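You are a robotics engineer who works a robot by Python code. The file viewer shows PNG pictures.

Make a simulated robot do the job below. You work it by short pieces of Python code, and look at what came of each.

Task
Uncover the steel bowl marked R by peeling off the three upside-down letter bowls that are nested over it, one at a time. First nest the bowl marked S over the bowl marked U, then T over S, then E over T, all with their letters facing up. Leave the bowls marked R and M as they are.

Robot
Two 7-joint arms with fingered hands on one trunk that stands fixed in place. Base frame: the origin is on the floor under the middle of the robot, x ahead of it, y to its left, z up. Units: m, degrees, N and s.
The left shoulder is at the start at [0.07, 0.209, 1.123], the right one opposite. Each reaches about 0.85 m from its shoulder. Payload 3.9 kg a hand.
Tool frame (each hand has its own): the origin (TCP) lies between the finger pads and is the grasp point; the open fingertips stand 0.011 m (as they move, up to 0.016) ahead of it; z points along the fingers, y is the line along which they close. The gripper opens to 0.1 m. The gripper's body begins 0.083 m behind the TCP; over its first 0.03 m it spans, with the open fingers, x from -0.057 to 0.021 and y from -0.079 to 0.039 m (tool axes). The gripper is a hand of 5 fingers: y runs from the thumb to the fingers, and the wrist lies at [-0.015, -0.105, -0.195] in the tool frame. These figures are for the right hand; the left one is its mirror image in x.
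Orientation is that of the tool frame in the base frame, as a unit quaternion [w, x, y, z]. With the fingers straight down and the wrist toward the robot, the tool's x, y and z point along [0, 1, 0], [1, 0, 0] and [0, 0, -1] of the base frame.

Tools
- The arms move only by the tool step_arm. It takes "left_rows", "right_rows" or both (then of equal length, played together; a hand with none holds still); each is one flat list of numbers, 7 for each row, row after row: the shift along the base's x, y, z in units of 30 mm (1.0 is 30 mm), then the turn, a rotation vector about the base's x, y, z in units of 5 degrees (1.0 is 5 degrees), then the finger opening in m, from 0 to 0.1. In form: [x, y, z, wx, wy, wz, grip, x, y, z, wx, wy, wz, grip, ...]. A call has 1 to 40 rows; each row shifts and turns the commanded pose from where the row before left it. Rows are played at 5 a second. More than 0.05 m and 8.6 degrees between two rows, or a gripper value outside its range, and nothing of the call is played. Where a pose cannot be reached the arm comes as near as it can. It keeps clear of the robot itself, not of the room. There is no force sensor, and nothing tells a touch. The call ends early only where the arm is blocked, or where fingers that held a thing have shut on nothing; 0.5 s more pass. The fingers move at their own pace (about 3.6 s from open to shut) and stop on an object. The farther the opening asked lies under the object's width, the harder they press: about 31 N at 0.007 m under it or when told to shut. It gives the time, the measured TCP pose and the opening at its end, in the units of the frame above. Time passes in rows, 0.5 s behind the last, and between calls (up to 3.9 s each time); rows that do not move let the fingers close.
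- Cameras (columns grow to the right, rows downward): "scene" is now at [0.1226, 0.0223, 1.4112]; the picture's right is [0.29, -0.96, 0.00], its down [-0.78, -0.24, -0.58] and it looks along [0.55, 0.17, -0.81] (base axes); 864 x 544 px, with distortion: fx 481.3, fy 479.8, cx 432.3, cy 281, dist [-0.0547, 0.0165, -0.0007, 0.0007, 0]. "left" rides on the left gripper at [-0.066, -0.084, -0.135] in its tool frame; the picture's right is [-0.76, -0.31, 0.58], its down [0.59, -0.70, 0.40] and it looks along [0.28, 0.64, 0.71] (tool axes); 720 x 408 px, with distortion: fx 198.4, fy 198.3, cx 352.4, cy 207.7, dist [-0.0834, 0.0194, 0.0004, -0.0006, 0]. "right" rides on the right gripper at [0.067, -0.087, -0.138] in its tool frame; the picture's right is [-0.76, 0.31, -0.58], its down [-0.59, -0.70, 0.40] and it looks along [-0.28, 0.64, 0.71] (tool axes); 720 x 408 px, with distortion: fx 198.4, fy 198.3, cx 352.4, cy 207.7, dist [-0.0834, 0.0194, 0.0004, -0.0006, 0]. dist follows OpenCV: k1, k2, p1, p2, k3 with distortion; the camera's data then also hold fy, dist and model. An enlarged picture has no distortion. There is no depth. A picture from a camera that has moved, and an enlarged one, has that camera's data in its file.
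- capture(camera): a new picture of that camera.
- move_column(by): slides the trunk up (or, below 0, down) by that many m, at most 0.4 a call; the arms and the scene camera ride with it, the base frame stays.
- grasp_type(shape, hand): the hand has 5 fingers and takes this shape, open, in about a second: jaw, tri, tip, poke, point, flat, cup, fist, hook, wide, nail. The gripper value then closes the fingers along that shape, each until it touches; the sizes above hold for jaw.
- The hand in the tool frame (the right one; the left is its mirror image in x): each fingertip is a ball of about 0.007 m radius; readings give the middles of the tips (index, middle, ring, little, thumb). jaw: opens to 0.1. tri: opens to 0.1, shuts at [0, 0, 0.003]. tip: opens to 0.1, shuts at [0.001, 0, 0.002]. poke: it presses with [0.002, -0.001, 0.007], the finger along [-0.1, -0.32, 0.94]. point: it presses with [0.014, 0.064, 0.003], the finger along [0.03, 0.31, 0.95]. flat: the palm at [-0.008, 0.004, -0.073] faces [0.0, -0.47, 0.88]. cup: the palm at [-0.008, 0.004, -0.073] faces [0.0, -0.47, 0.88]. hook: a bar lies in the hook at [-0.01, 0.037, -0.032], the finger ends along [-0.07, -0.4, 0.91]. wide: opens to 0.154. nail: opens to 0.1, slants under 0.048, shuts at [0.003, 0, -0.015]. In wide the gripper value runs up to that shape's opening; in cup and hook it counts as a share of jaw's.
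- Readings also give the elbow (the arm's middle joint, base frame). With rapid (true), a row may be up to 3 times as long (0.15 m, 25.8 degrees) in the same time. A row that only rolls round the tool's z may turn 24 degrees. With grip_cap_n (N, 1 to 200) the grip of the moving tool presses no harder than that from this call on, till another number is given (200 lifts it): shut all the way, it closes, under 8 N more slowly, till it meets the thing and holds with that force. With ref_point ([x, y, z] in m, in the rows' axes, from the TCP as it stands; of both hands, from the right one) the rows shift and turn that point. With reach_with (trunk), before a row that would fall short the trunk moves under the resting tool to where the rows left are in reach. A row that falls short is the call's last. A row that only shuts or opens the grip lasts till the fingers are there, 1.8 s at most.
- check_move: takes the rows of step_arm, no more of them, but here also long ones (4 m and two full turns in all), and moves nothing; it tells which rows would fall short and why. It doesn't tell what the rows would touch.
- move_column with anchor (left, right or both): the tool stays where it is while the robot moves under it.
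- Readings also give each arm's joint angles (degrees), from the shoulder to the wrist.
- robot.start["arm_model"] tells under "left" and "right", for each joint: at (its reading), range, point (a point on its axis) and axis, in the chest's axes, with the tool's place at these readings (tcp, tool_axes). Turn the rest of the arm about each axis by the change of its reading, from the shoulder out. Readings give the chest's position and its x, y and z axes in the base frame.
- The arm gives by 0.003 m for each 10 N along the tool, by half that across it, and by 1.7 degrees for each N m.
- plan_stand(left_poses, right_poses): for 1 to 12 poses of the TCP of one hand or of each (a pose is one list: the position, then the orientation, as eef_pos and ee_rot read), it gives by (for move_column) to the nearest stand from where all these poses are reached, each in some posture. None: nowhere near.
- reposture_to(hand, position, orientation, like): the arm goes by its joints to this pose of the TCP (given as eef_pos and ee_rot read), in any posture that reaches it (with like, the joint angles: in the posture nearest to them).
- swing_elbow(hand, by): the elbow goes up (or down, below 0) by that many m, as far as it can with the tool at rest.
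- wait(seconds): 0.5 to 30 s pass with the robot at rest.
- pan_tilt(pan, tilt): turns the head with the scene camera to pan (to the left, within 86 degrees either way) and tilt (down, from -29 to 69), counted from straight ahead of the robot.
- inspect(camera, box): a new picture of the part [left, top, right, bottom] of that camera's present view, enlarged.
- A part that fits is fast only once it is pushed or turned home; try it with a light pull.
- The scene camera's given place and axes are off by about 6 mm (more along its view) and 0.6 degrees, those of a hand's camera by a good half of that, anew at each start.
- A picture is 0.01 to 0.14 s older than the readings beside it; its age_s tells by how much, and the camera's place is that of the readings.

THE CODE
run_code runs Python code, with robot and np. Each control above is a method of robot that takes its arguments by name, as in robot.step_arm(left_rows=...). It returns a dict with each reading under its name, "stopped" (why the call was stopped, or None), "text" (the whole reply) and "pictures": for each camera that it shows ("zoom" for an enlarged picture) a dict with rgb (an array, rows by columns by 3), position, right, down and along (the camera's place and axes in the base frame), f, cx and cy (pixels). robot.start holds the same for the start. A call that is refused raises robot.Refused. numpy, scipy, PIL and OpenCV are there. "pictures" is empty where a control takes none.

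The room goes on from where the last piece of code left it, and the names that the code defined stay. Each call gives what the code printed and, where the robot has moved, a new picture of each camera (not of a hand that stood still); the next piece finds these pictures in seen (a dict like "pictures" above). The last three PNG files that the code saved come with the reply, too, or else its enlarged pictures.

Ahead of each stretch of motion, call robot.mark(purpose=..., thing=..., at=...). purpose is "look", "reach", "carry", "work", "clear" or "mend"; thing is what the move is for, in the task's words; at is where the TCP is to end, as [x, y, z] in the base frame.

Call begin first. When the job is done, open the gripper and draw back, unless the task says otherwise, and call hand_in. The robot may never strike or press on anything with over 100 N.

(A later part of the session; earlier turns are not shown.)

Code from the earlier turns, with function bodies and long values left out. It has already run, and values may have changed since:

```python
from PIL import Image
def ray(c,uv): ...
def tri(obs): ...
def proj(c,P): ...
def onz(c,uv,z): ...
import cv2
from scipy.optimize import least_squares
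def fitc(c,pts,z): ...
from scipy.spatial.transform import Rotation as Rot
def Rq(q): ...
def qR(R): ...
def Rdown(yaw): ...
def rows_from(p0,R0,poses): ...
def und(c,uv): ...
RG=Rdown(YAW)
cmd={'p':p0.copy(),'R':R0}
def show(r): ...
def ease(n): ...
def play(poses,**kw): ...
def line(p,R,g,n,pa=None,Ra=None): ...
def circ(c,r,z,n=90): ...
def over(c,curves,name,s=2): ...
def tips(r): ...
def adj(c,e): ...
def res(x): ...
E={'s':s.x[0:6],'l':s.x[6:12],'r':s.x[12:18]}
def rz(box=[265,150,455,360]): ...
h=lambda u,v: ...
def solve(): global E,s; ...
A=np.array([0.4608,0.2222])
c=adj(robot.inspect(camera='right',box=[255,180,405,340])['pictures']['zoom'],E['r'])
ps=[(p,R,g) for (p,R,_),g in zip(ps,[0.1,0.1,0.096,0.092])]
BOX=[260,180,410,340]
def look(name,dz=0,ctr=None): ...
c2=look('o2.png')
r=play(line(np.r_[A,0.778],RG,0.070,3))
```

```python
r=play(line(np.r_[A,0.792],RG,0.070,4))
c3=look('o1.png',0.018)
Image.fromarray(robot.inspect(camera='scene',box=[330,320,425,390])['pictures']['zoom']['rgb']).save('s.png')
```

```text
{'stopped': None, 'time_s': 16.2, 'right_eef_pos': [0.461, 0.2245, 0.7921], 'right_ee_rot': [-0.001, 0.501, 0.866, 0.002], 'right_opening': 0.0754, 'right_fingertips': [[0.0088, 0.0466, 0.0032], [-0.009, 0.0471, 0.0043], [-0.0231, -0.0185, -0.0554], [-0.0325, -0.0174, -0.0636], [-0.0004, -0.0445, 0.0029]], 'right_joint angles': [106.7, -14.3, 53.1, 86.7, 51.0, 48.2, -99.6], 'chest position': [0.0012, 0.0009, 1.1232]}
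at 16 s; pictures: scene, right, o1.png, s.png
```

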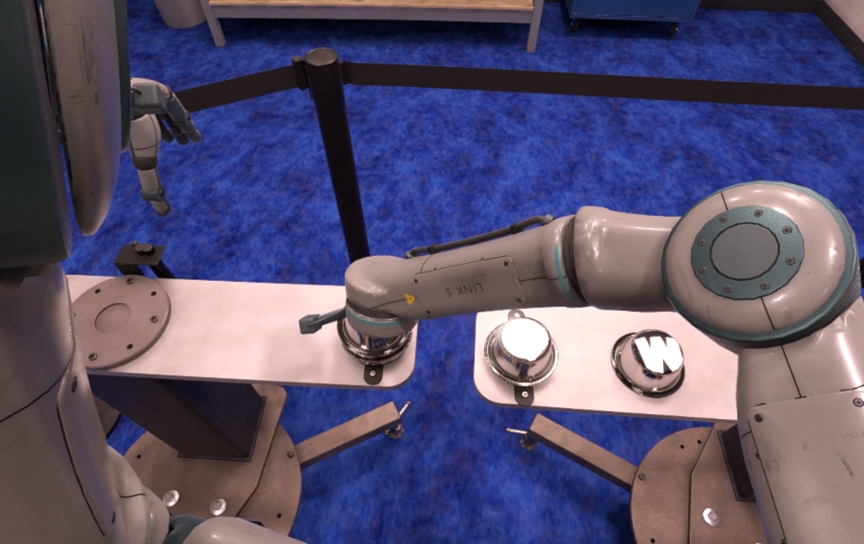

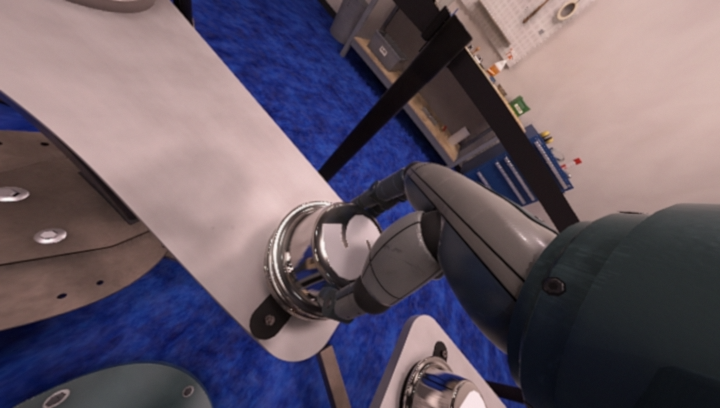

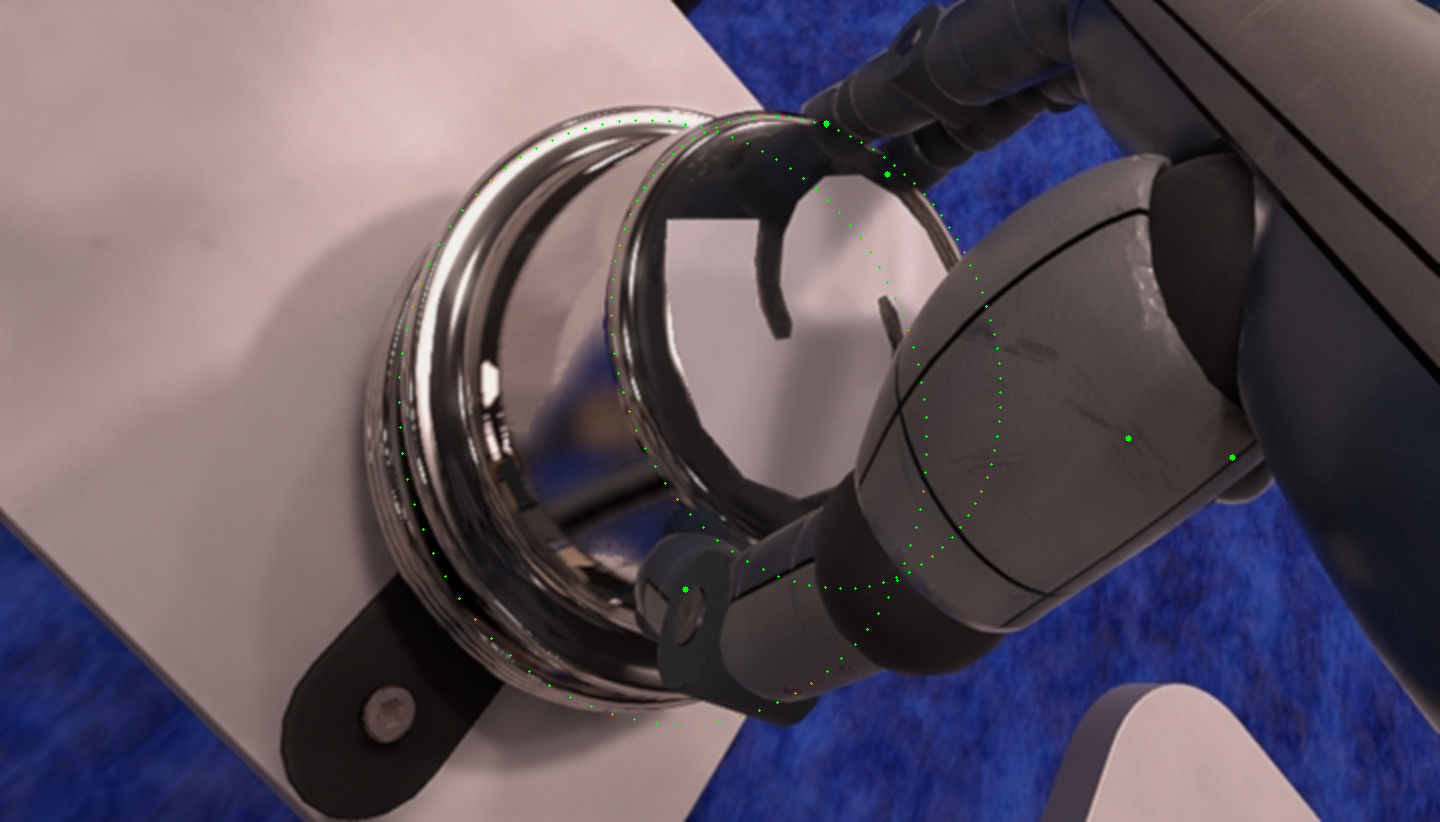

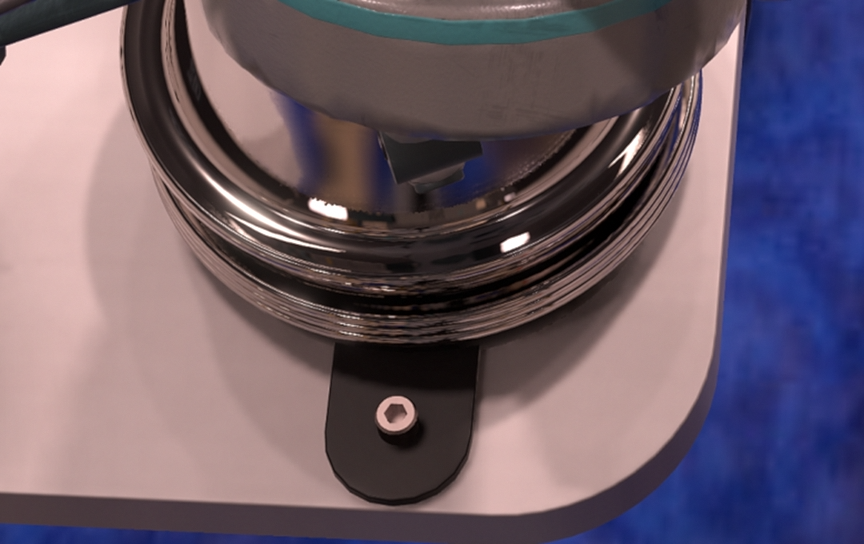

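```python
a=robot.inspect(camera='scene',box=[370,330,420,370])
b=robot.inspect(camera='right',box=[255,235,305,315])
```

```text
at 16 s; pictures: 057_zoom.png, 058_zoom.png
```

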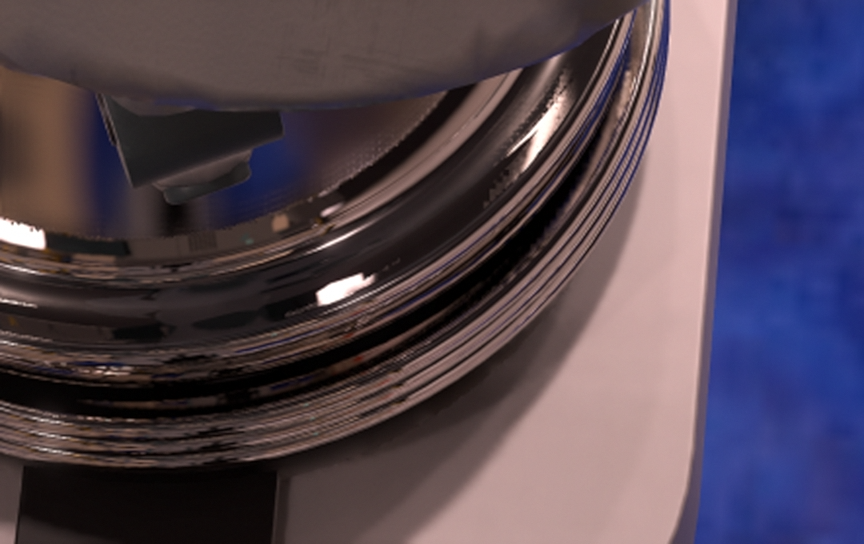

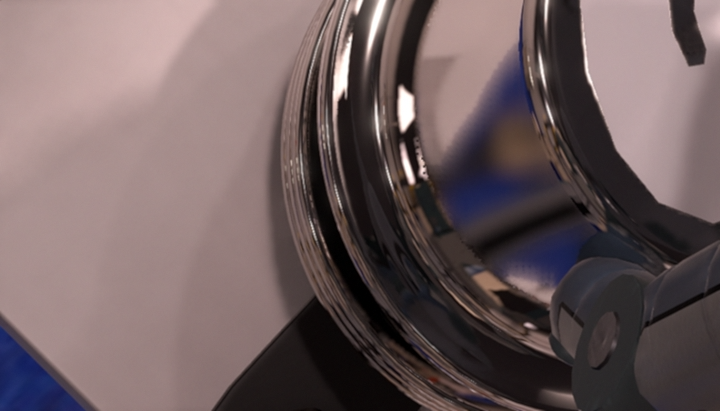

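```python
B=np.array([0.4963,-0.008])
from scipy.interpolate import BSpline
def curve(ctrl,n,g,R=None):
    R=RG if R is None else R
    ctrl=np.array([cmd['p']]+[np.array(c,float) for c in ctrl]);k=2
    t=np.r_[[0]*k,np.linspace(0,1,len(ctrl)-k+1),[1]*k]
    P=BSpline(t,ctrl,k)(np.linspace(0,1,600))
    L=np.r_[0,np.cumsum(np.linalg.norm(np.diff(P,axis=0),axis=1))]
    gs=g if hasattr(g,'__len__') else [g]*n
    return [(np.array([np.interp(s_*L[-1],L,P[:,i]) for i in range(3)]),R,gs[j]) for j,s_ in enumerate(ease(n))]
ps=curve([np.r_[A,0.815],np.r_[A,0.850],np.r_[(A+B)/2,0.853],np.r_[B,0.845],np.r_[B,0.822]],18,0.070)
print(np.array([p for p,_,_ in ps]).round(3))
r=play(ps)
c5=look('o1.png',0.048,B)
Image.fromarray(robot.inspect(camera='scene',box=[460,270,590,410])['pictures']['zoom']['rgb']).save('s.png')
```

```text
[[ 0.461  0.222  0.794]
 [ 0.461  0.222  0.801]
 [ 0.461  0.222  0.812]
 [ 0.461  0.222  0.826]
 [ 0.462  0.216  0.842]
 [ 0.465  0.197  0.849]
 [ 0.468  0.174  0.851]
 [ 0.472  0.15   0.852]
 [ 0.476  0.125  0.852]
 [ 0.48   0.1    0.851]
 [ 0.483  0.076  0.851]
 [ 0.487  0.053  0.849]
 [ 0.49   0.032  0.847]
 [ 0.493  0.015  0.844]
 [ 0.495  0.002  0.838]
 [ 0.496 -0.006  0.83 ]
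 [ 0.496 -0.008  0.824]
 [ 0.496 -0.008  0.822]]
{'stopped': None, 'time_s': 20.3, 'right_eef_pos': [0.4977, -0.007, 0.8218], 'right_ee_rot': [-0.002, 0.5, 0.866, 0.0], 'right_opening': 0.0756, 'right_fingertips': [[0.0088, 0.0466, 0.0032], [-0.009, 0.0471, 0.0043], [-0.0231, -0.0185, -0.0554], [-0.0325, -0.0174, -0.0636], [-0.0004, -0.0445, 0.0029]], 'right_joint angles': [118.8, 25.2, 41.5, 115.8, 40.6, 36.8, -103.3], 'chest position': [0.0012, 0.0009, 1.1237]}
at 20 s; pictures: scene, right, o1.png, s.png
```

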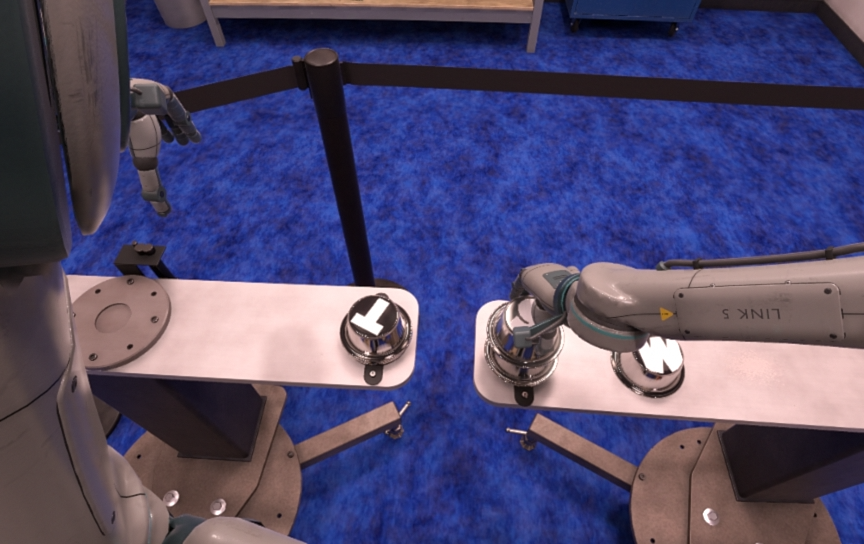

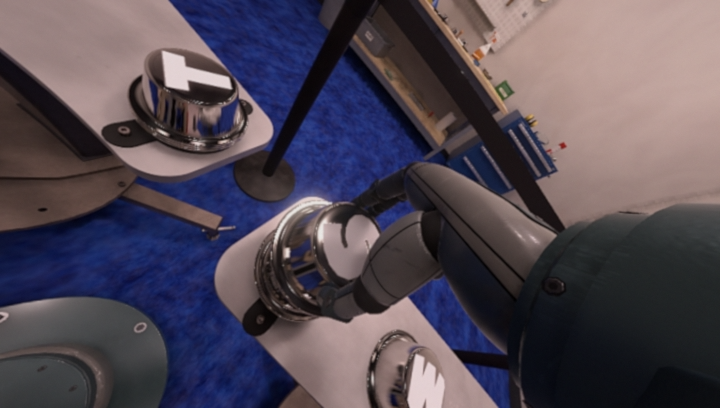

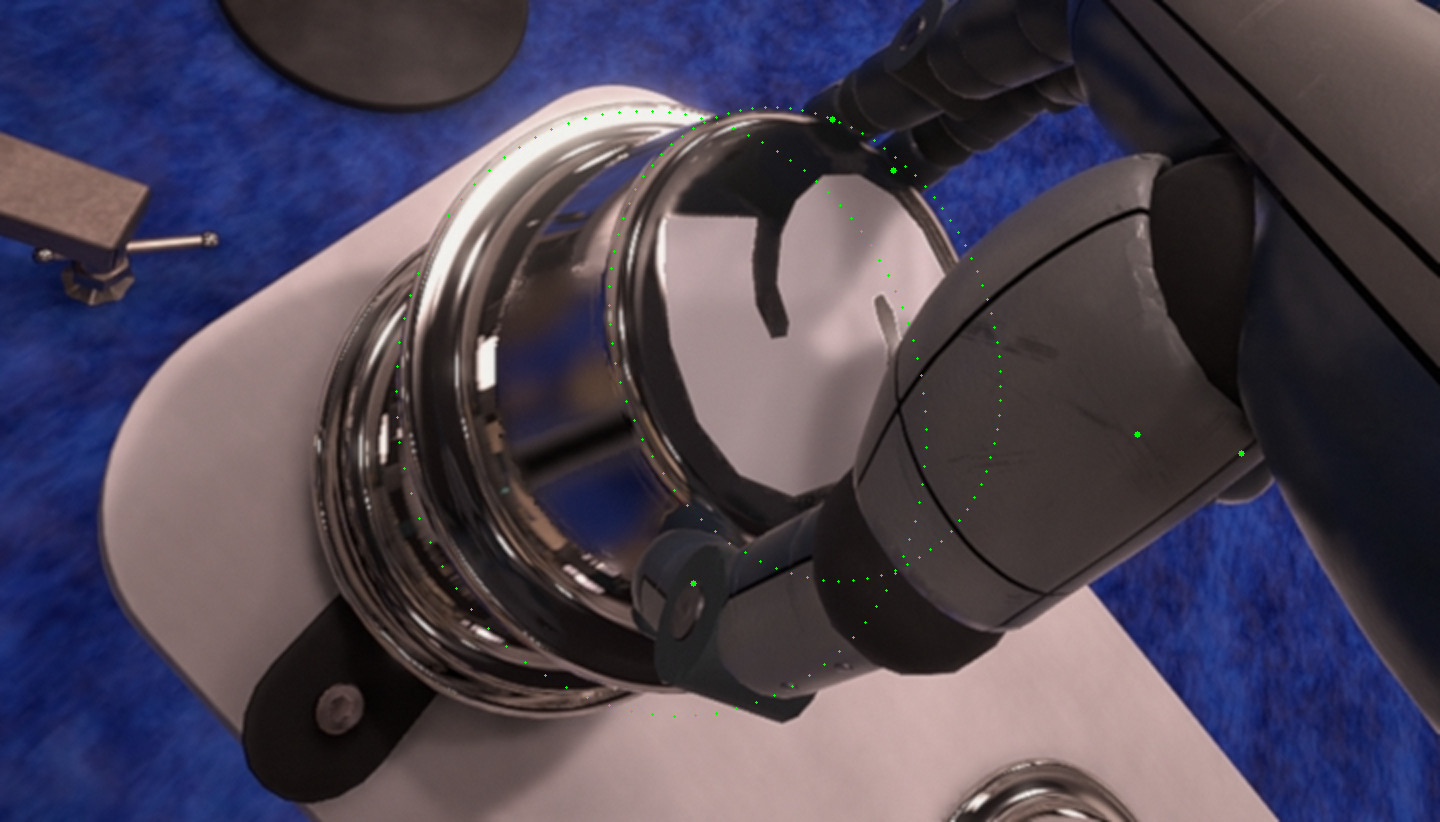

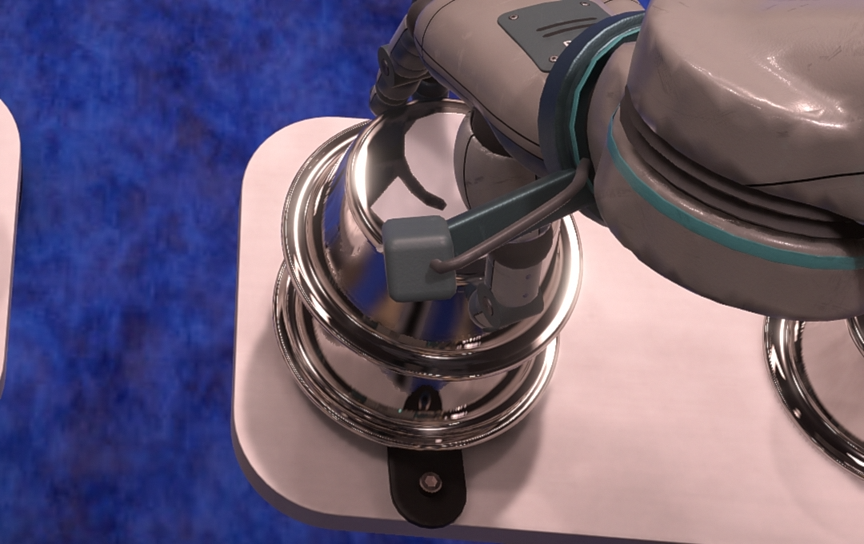

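```python
cs=adj(robot.inspect(camera='scene',box=[460,270,590,410])['pictures']['zoom'],E['s'])
def plane_r(c,uv,ctr,nrm):
    p,d=ray(c,uv);t=((ctr-p)@nrm)/(d@nrm);return np.linalg.norm(p+t*d-ctr)
def fitbowl(rims,tops,x0,RR=0.0582,RT=0.0392,H=0.042,level=False):
    def f(x):
        n=np.array([x[3],x[4],1.]);n/=np.linalg.norm(n);o=[]
        for c,pts in rims: o+=[plane_r(c,uv,x[:3],n)-RR for uv in pts]
        for c,pts in tops: o+=[plane_r(c,uv,x[:3]+H*n,n)-RT for uv in pts]
        o+=list(x[3:]*(10 if level else 0.002))
        return np.array(o)
    q=least_squares(f,np.r_[x0,0,0]);print(q.x[:3].round(4),np.degrees(q.x[3:]).round(1),np.abs(q.fun).max().round(4));return q.x
H2=lambda L:[h(*p) for p in L]
rimS=[(c5,H2([(640,101),(550,122),(470,187),(425,262),(403,370),(413,480),(455,575),(520,645),(600,685),(660,693)])),
(cs,[(281,230),(297,170),(340,132),(300,300),(360,358),(440,381),(520,360),(570,305),(582,255)])]
topS=[(c5,H2([(775,112),(715,120),(650,175),(612,260),(612,360),(640,445),(690,510),(900,165),(955,250)]))]
rimU=[(c5,H2([(313,470),(335,360),(385,283),(330,570),(400,665),(480,708),(550,717),(610,703)])),(cs,[(272,310),(295,385),(360,437),(430,450),(500,430),(550,375)])]
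xS=fitbowl(rimS,topS,np.r_[B,0.788]);fitbowl(rimS,[],np.r_[B,0.788]);fitbowl(rimS[:1],topS,np.r_[B,0.788])
xU=fitbowl(rimU,[],np.r_[B,0.73],level=True);fitbowl(rimU[:1],[],np.r_[B,0.73],level=True);fitbowl(rimU[1:],[],np.r_[B,0.73],level=True)
print(onz(c5,h(340,708),0.727))
```

```text
[ 0.5007 -0.0056  0.783 ] [-1.6 -2.8] 0.0022
[ 0.5002 -0.0055  0.7848] [-1.5 -1.1] 0.0017
[ 0.5001 -0.0063  0.7835] [-1.5 -2.4] 0.0007
[ 0.4952 -0.0079  0.7316] [-0.  0.] 0.0014
[ 0.4958 -0.0091  0.7256] [ 0. -0.] 0.0003
[ 0.4974 -0.0074  0.7272] [-0.  0.] 0.0007
[ 0.42840747 -0.02807092  0.727     ]
at 20 s; pictures: 063_zoom.png
```

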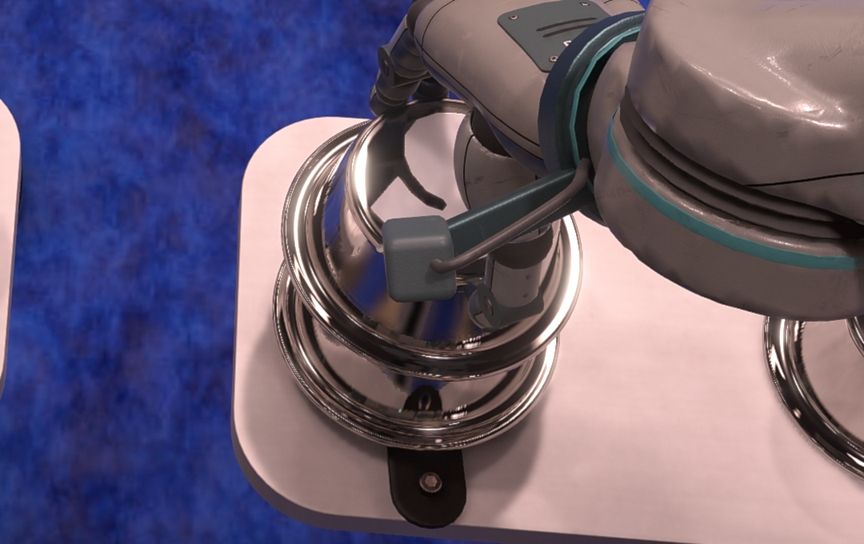

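```python
RP=Rot.from_rotvec(np.radians([-2.2,1.5,0]))*RG
tgt=np.array([0.4935,-0.009,0.769])
robot.mark(purpose='carry',thing='bowl marked S',at=tgt.tolist())
def lower(tgt,R,g,n=9,frac=0.25):
    pa=cmd['p'].copy();Ra=cmd['R'];rv=(R*Ra.inv()).as_rotvec();ps=[]
    for s_ in ease(n):
        u=min(1,s_/frac)
        ps.append((np.r_[pa[:2]+(tgt[:2]-pa[:2])*u,pa[2]+(tgt[2]-pa[2])*s_],Rot.from_rotvec(rv*u)*Ra,g))
    return ps
r=play(lower(tgt,RP,0.070))
c6=look('o1.png',-0.0072,B)
Image.fromarray(robot.inspect(camera='scene',box=[470,310,575,405])['pictures']['zoom']['rgb']).save('s.png')
```

```text
time_s: 21.3
left_eef_pos: [0.4294, 0.4178, 1.0519]
left_ee_rot: [0.001, 0.579, 0.816, -0.001]
left_opening: 0.1
left_shape: jaw
left_fingertips: [[-0.0056, 0.0553, 0.0001], [0.0111, 0.0576, 0.0038], [0.0275, 0.0586, 0.0], [0.0434, 0.0534, -0.0205], [-0.0004, -0.0583, 0.0028]]
left_joint angles: [165.1, -18.6, -47.9, 125.8, -124.5, 44.3, 100.4]
left_elbow: [0.1621, 0.1382, 1.392]
right_eef_pos: [0.4944, -0.009, 0.8089]
right_ee_rot: [-0.002, 0.499, 0.866, -0.021]
right_opening: 0.0675
right_shape: tri
right_fingertips: [[0.0089, 0.0409, 0.004], [-0.0089, 0.0405, 0.0044], [-0.0239, -0.0179, -0.0458], [-0.0317, -0.0157, -0.0529], [0.0, -0.0388, 0.003]]
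right_joint angles: [117.4, 23.5, 41.3, 114.4, 42.4, 37.8, -105.4]
right_elbow: [0.3196, -0.3042, 1.2306]
right joints allow a turn about the tool's z of: [330.0, -20.0]
trunk travel left (down, up): [-0.765, 0.075]
chest position: [0.0012, 0.001, 1.124]
chest axes: [[1.0, 0.0, -0.0001], [0.0, 1.0, -0.0001], [0.0001, 0.0001, 1.0]]
head pan, tilt: [17.1, 54.6]
stopped in row 4 (right hand): the held thing left the tool; the commanded pose is now the measured one
{'stopped': 'stopped in row 4 (right hand): the held thing left the tool; the commanded pose is now the measured one', 'time_s': 21.3, 'right_eef_pos': [0.4944, -0.009, 0.8089], 'right_ee_rot': [-0.002, 0.499, 0.866, -0.021], 'right_opening': 0.0675, 'right_fingertips': [[0.0089, 0.0409, 0.004], [-0.0089, 0.0405, 0.0044], [-0.0239, -0.0179, -0.0458], [-0.0317, -0.0157, -0.0529], [0.0, -0.0388, 0.003]], 'right_joint angles': [117.4, 23.5, 41.3, 114.4, 42.4, 37.8, -105.4], 'chest position': [0.0012, 0.001, 1.124]}
at 21 s; pictures: scene, right, o1.png, s.png
```

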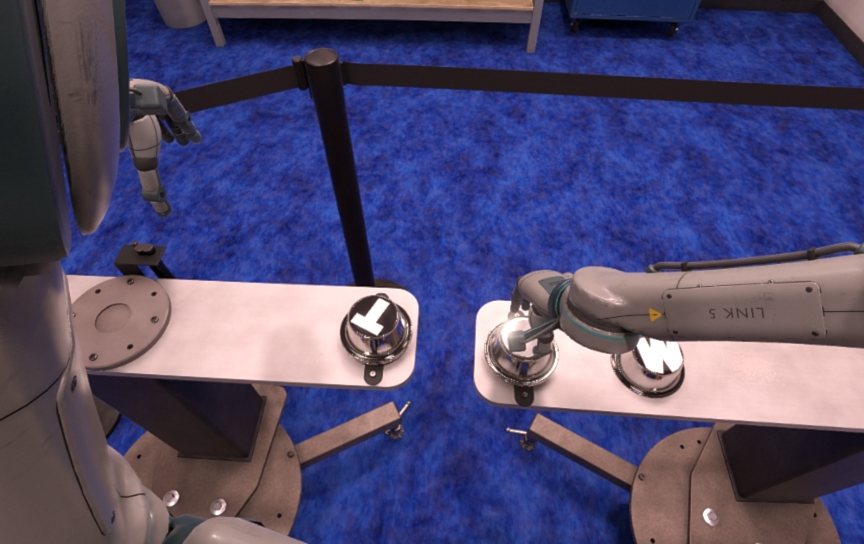

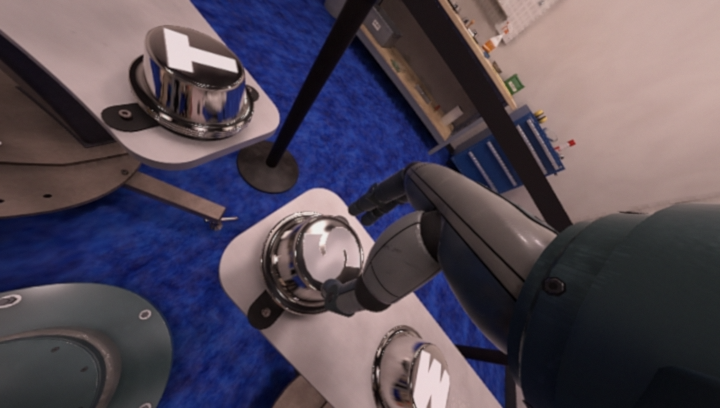

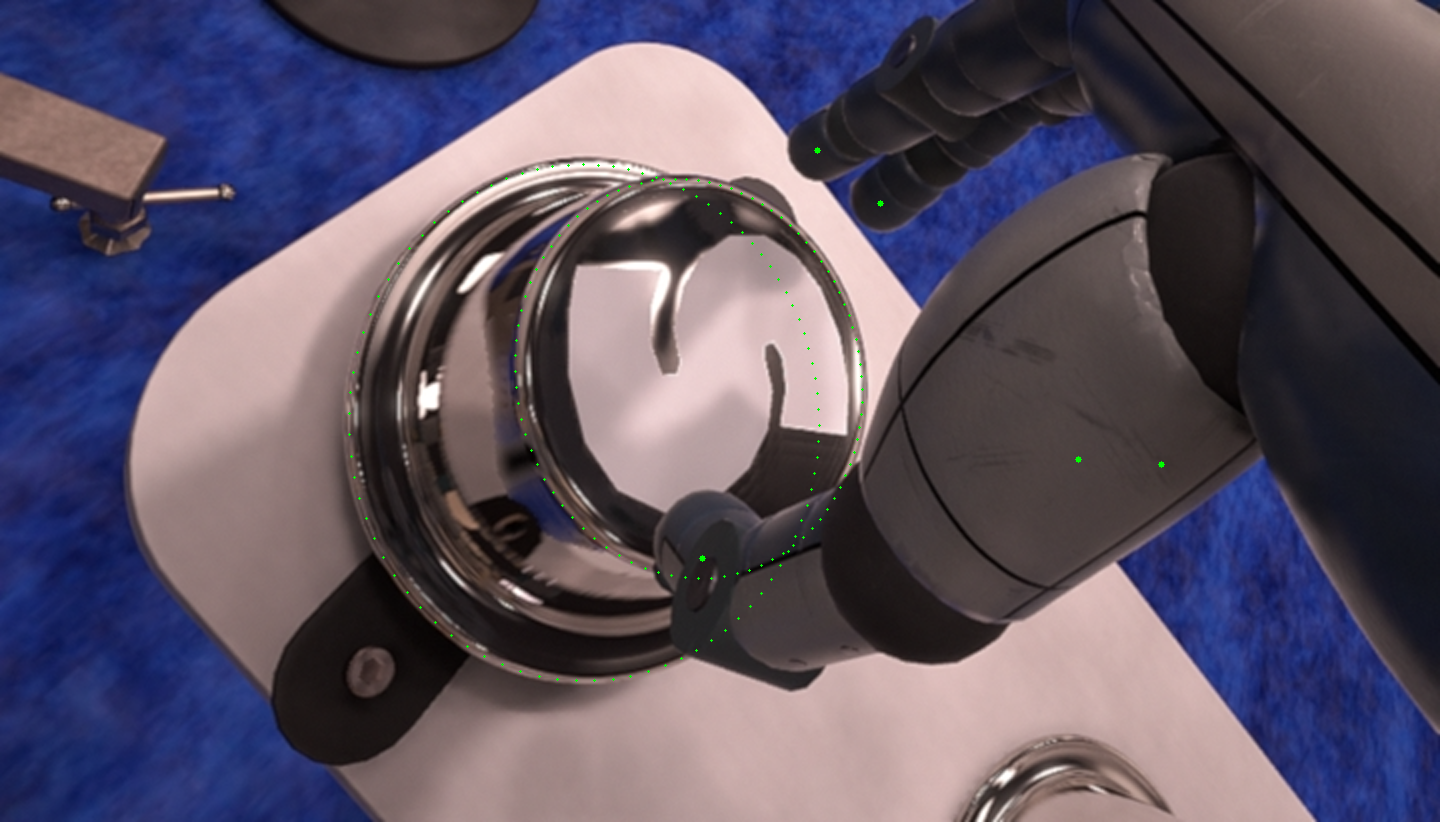

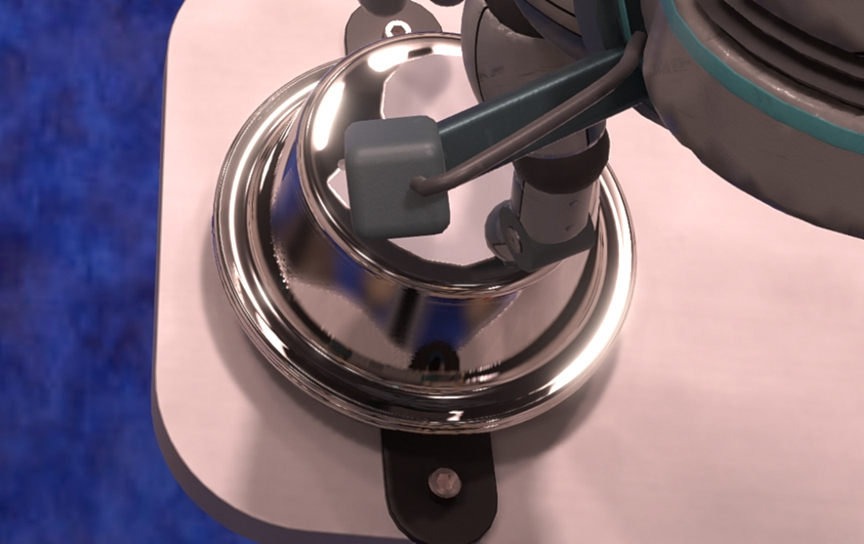

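```python
for nm,c in (('k2',c2),('k3',c3),('k5',c5)):
    im=c['rgb'][40:370,180:510]
    Image.fromarray(cv2.resize(np.ascontiguousarray(im),None,fx=3,fy=3,interpolation=cv2.INTER_CUBIC)).save(nm+'.png')
```

```text
at 21 s; pictures: k2.png, k3.png, k5.png
```

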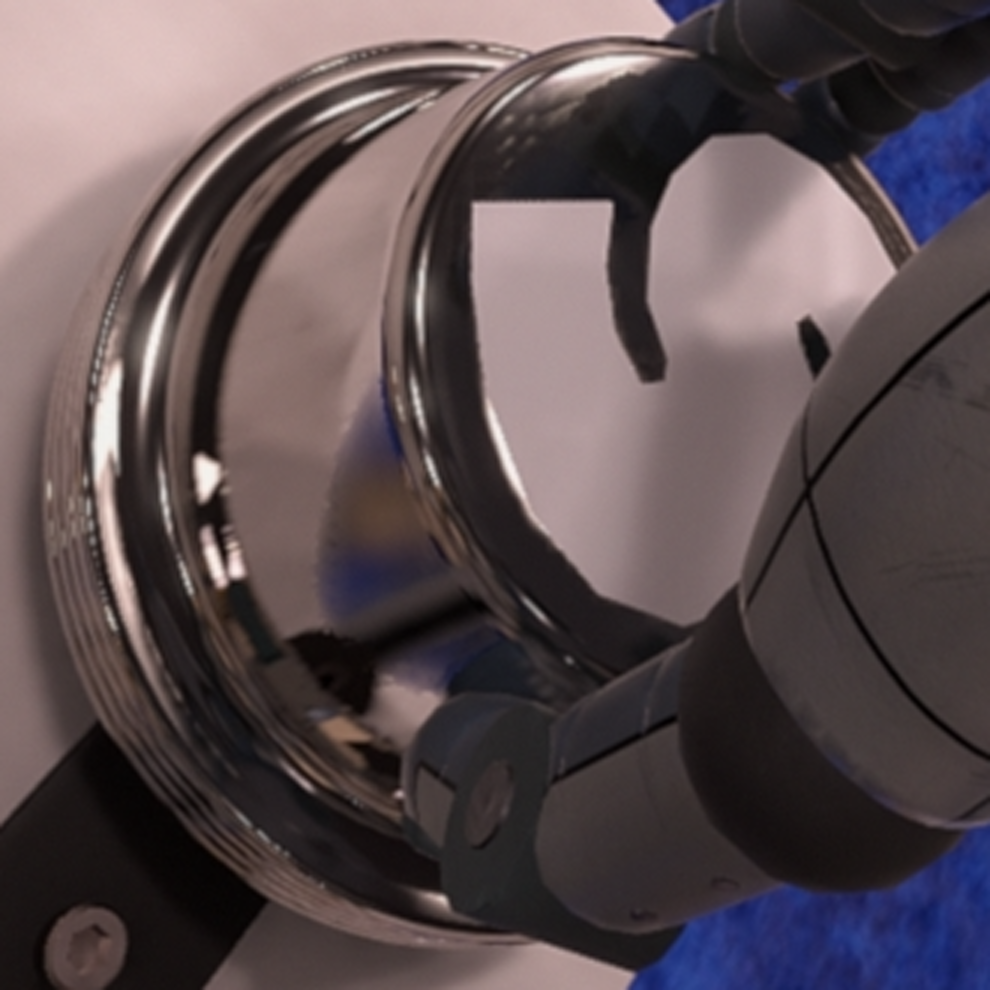

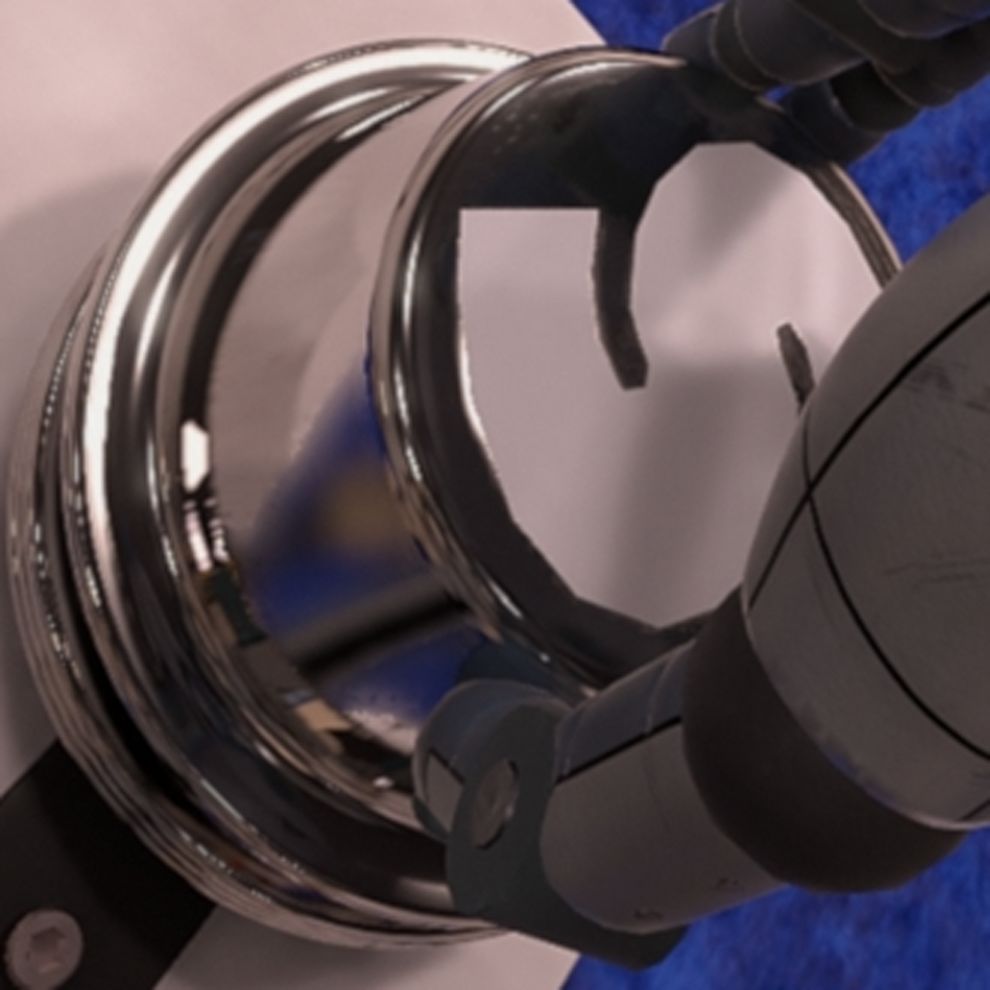

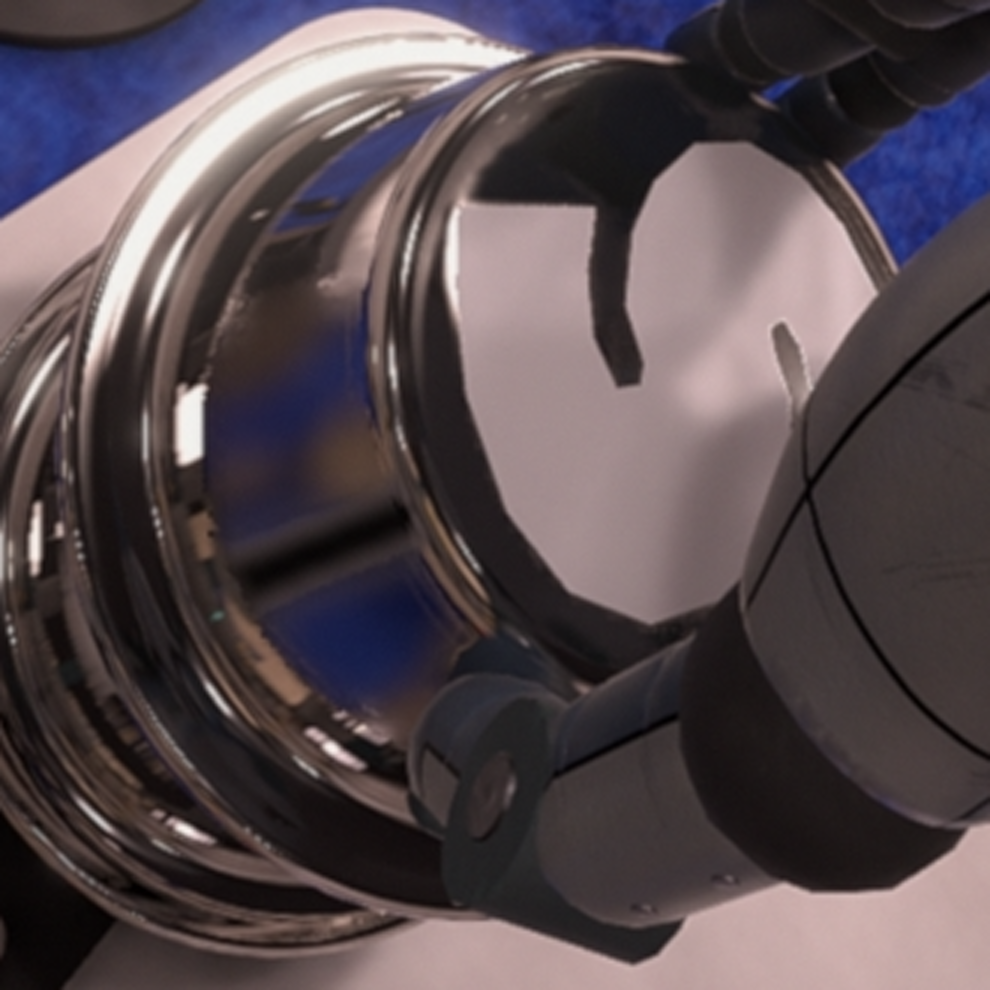

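```python
g3=lambda L:np.array([((u+.5)/3-.5+180,(v+.5)/3-.5+40) for u,v in L])
K2=g3([(472,202),(611,201),(665,380),(642,381),(808,317),(712,137),(766,137),(594,593),(530,517)])
K3=g3([(460,210),(597,209),(646,386),(624,388),(788,324),(697,145),(749,143),(577,597),(514,522)])
K5=g3([(460,203),(595,205),(640,383),(617,385),(782,323),(694,142),(745,141),(568,592),(508,518)])
LP=np.array([onz(c2,u,0.786) for u in K2]);C0=np.r_[A,0.769]
yv=RG.apply([0,1,0])
r2=[plane_r(c2,u,np.r_[A,0.741],np.array([0,0,1.])) for u in g3([(440,40),(300,72),(175,165)])];print(r2)
for K,rm in ((K3,g3([(420,38),(300,66),(175,155)])),(K5,g3([(410,32),(300,58),(175,148)]))):
    def f(x):
        Rr=Rot.from_rotvec(x[3:]);T=lambda P:Rr.apply(P-C0)+C0+x[:3]
        o=list((proj(c2,T(LP))-K).ravel())
        o+=[(plane_r(c2,u,T(np.r_[A,0.741]),Rr.apply([0,0,1.]))-q)*2500 for u,q in zip(rm,r2)]
        return o
    q=least_squares(f,np.zeros(6));x=q.x;Rr=Rot.from_rotvec(x[3:])
    print((x[:3]*1000).round(1),np.degrees(RG.inv().apply(x[3:])).round(1),np.abs(q.fun).max().round(2),[(RG.inv().apply(Rr.apply(sg*0.041*yv)+x[:3]-sg*0.041*yv)*1000).round(1) for sg in (1,-1)])
cT=adj(robot.inspect(camera='right',box=[95,10,285,160])['pictures']['zoom'],E['r'])
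over(cT,[circ(A,0.0392,0.7794),circ(A,0.0582,0.7374),circ(A,0.044,0.7444)],'o.png')
cT2=adj(robot.inspect(camera='scene',box=[325,280,435,390])['pictures']['zoom'],E['s'])
over(cT2,[circ(A,0.0392,0.7794),circ(A,0.0582,0.7374)],'o2.png',1)
```

```text
[np.float64(0.05986369528552153), np.float64(0.058132188340598856), np.float64(0.05711915163189374)]
[ 0.5  0.6 -3.9] [-0.7  1.4 -0.4] 0.46 [array([0.6, 0.7, 3.4]), array([0. , 0.7, 4.4])]
[ 0.7  1.3 -4.9] [-1.  2.  0.] 1.08 [array([0.8, 1.3, 4.1]), array([0.8, 1.3, 5.6])]
at 21 s; pictures: o.png, o2.png
```

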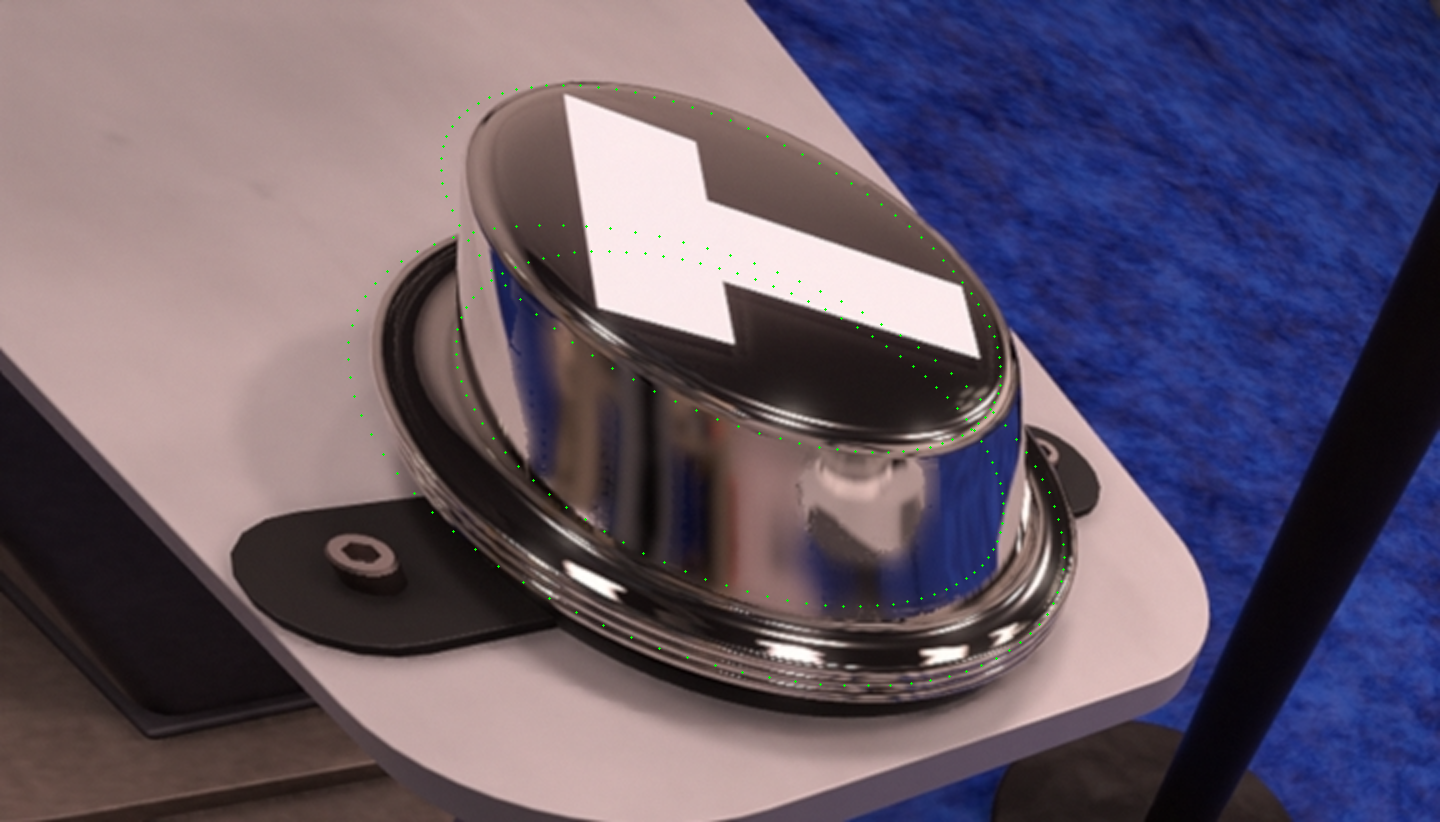

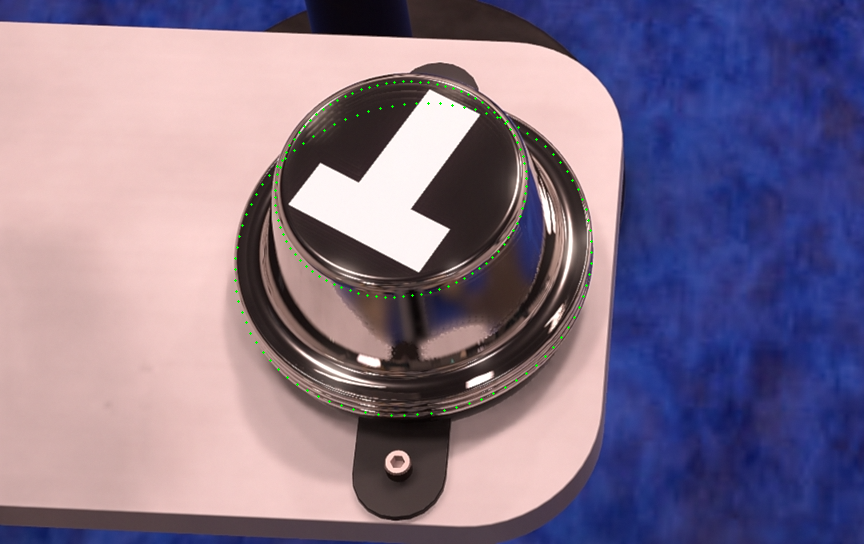

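```python
D=np.array([(0.057,-0.0002),(0.008,0),(-0.0152,-0.0352),(-0.0169,-0.041),(-0.0183,-0.046),(-0.019,-0.055)])
def chain(K,b,L,q):
    e=lambda a:np.array([np.cos(a),np.sin(a)])
    p1=K+0.05004*e(b+q);p2=p1+0.032*e(b+2.3588*q);p3=p2+L*e(b+3.78*q);return p1,p2,p3
for L in (0.010,0.014,0.018):
    f=lambda x:np.concatenate([chain(x[:2],x[2],L,q)[2]-d for q,d in zip(x[3:],D)])
    q=least_squares(f,[0.02,-0.085,0.6,0.25,0.58,0.85,0.9,0.93,0.98]);x=q.x
    print(L,x.round(3),np.abs(q.fun).max().round(4),[p.round(4) for p in chain(x[:2],x[2],L,x[6])])
for a,b in (((564,94),(289,203)),((598,306),(419,272)),((735,344),(449,229)),((980,358),(480,111)),((961,286),(431,89))):
    print(tri([(cT,h(*a)),(cT2,b)]))
```

```text
0.01 [ 0.019 -0.078  0.584  0.305  0.647  1.037  1.113  1.181  1.316] 0.0027 [array([ 0.0128, -0.0288]), array([-0.0192, -0.0309]), array([-0.0184, -0.0409])]
0.014 [ 0.018 -0.081  0.562  0.305  0.618  0.971  1.039  1.1    1.219] 0.0029 [array([ 0.0164, -0.0313]), array([-0.0153, -0.0272]), array([-0.0184, -0.0409])]
0.018 [ 0.016 -0.083  0.491  0.325  0.616  0.942  1.004  1.059  1.165] 0.003 [array([ 0.0197, -0.0334]), array([-0.011 , -0.0245]), array([-0.0185, -0.0409])]
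(array([0.4437, 0.2524, 0.7817]), [0.0003, 0.0003])
(array([0.4331, 0.2052, 0.7819]), [0.0005, 0.0005])
(array([0.45  , 0.2019, 0.7815]), [0.0004, 0.0004])
(array([0.4928, 0.2074, 0.7818]), [0.0, 0.0])
(array([0.496 , 0.2251, 0.7825]), [0.0003, 0.0003])
at 21 s; pictures: none, as the robot has not moved
```

```python
A=np.array([0.4613,0.2225])
robot.mark(purpose='reach',thing='bowl marked T',at=[0.4613,0.2225,0.762])
n=16
ps=curve([[0.490,0.02,0.825],np.r_[(A+B)/2,0.832],np.r_[A,0.828],np.r_[A,0.795],np.r_[A,0.762]],n,[0.1]*(n-2)+[0.096,0.093])
print(np.array([p for p,_,_ in ps]).round(3))
r=play(ps)
d1=look('o1.png',-0.0036)
```

```text
[[ 0.494 -0.007  0.81 ]
 [ 0.493  0.001  0.814]
 [ 0.491  0.013  0.819]
 [ 0.489  0.031  0.824]
 [ 0.486  0.052  0.827]
 [ 0.483  0.078  0.829]
 [ 0.479  0.105  0.831]
 [ 0.475  0.133  0.831]
 [ 0.471  0.161  0.83 ]
 [ 0.466  0.189  0.828]
 [ 0.463  0.213  0.823]
 [ 0.461  0.222  0.805]
 [ 0.461  0.223  0.787]
 [ 0.461  0.222  0.773]
 [ 0.461  0.222  0.765]
 [ 0.461  0.222  0.762]]
{'stopped': None, 'time_s': 25.0, 'right_eef_pos': [0.4601, 0.2222, 0.7637], 'right_ee_rot': [0.0, 0.498, 0.867, -0.002], 'right_opening': 0.0916, 'right_fingertips': [[0.0088, 0.0504, 0.0019], [-0.009, 0.0495, 0.0053], [-0.0234, -0.0176, -0.0454], [-0.032, -0.0172, -0.0544], [0.0001, -0.0481, 0.0041]], 'right_joint angles': [101.3, -14.9, 52.0, 83.8, 46.6, 49.0, -99.6], 'chest position': [-0.0, 0.0008, 1.1244]}
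at 25 s; pictures: scene, right, o1.png
```

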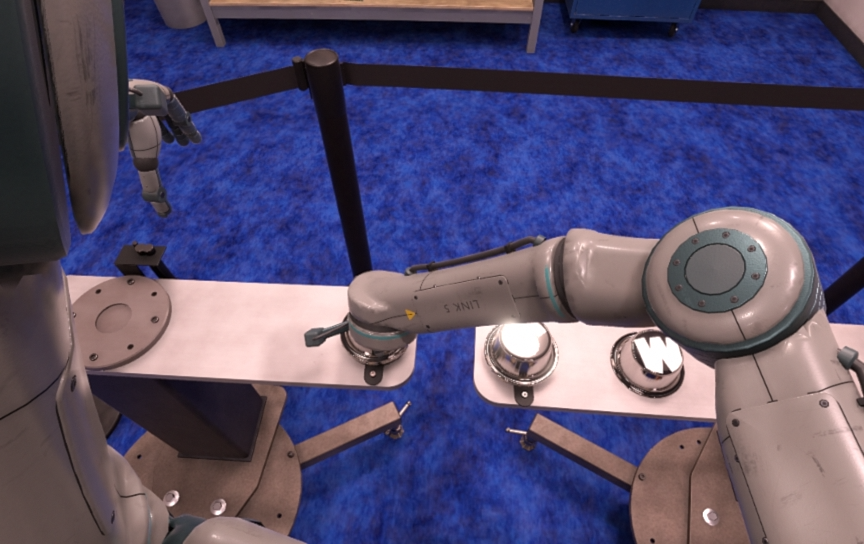

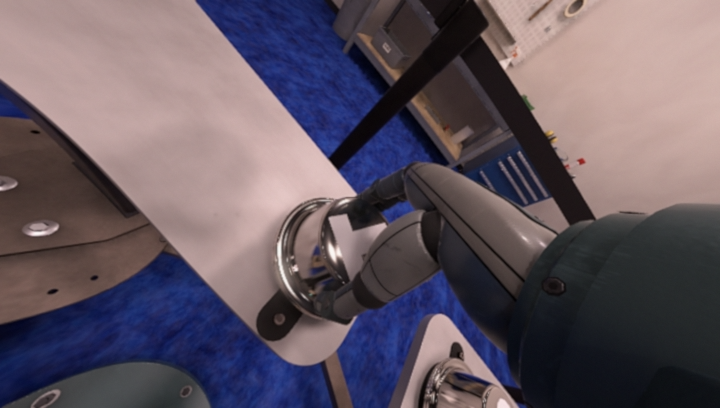

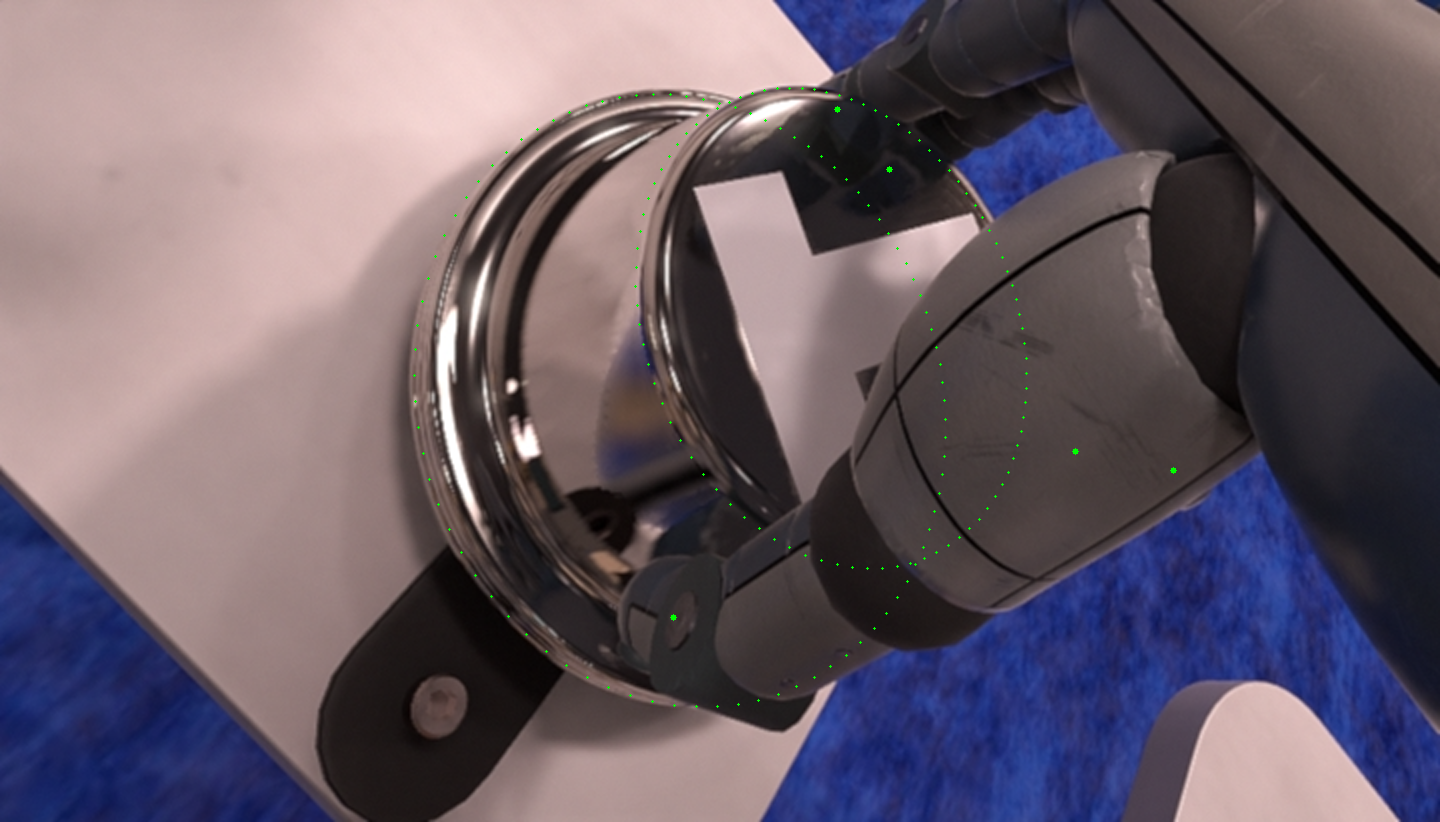

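```python
r=play([(np.r_[A,0.7632],RG,0.073)]*4,grip_cap_n=22)
d2=look('o1.png',-0.0036)
```

```text
{'stopped': None, 'time_s': 26.1, 'right_eef_pos': [0.4595, 0.2232, 0.763], 'right_ee_rot': [0.0, 0.499, 0.866, -0.003], 'right_opening': 0.0873, 'right_fingertips': [[0.0089, 0.0481, 0.0024], [-0.009, 0.0485, 0.0041], [-0.0233, -0.0186, -0.055], [-0.0321, -0.0167, -0.062], [0.0001, -0.0481, 0.0041]], 'right_joint angles': [101.3, -14.9, 52.1, 83.7, 47.1, 49.0, -100.0], 'chest position': [0.0002, 0.0008, 1.1243]}
at 26 s; pictures: scene, right, o1.png
```

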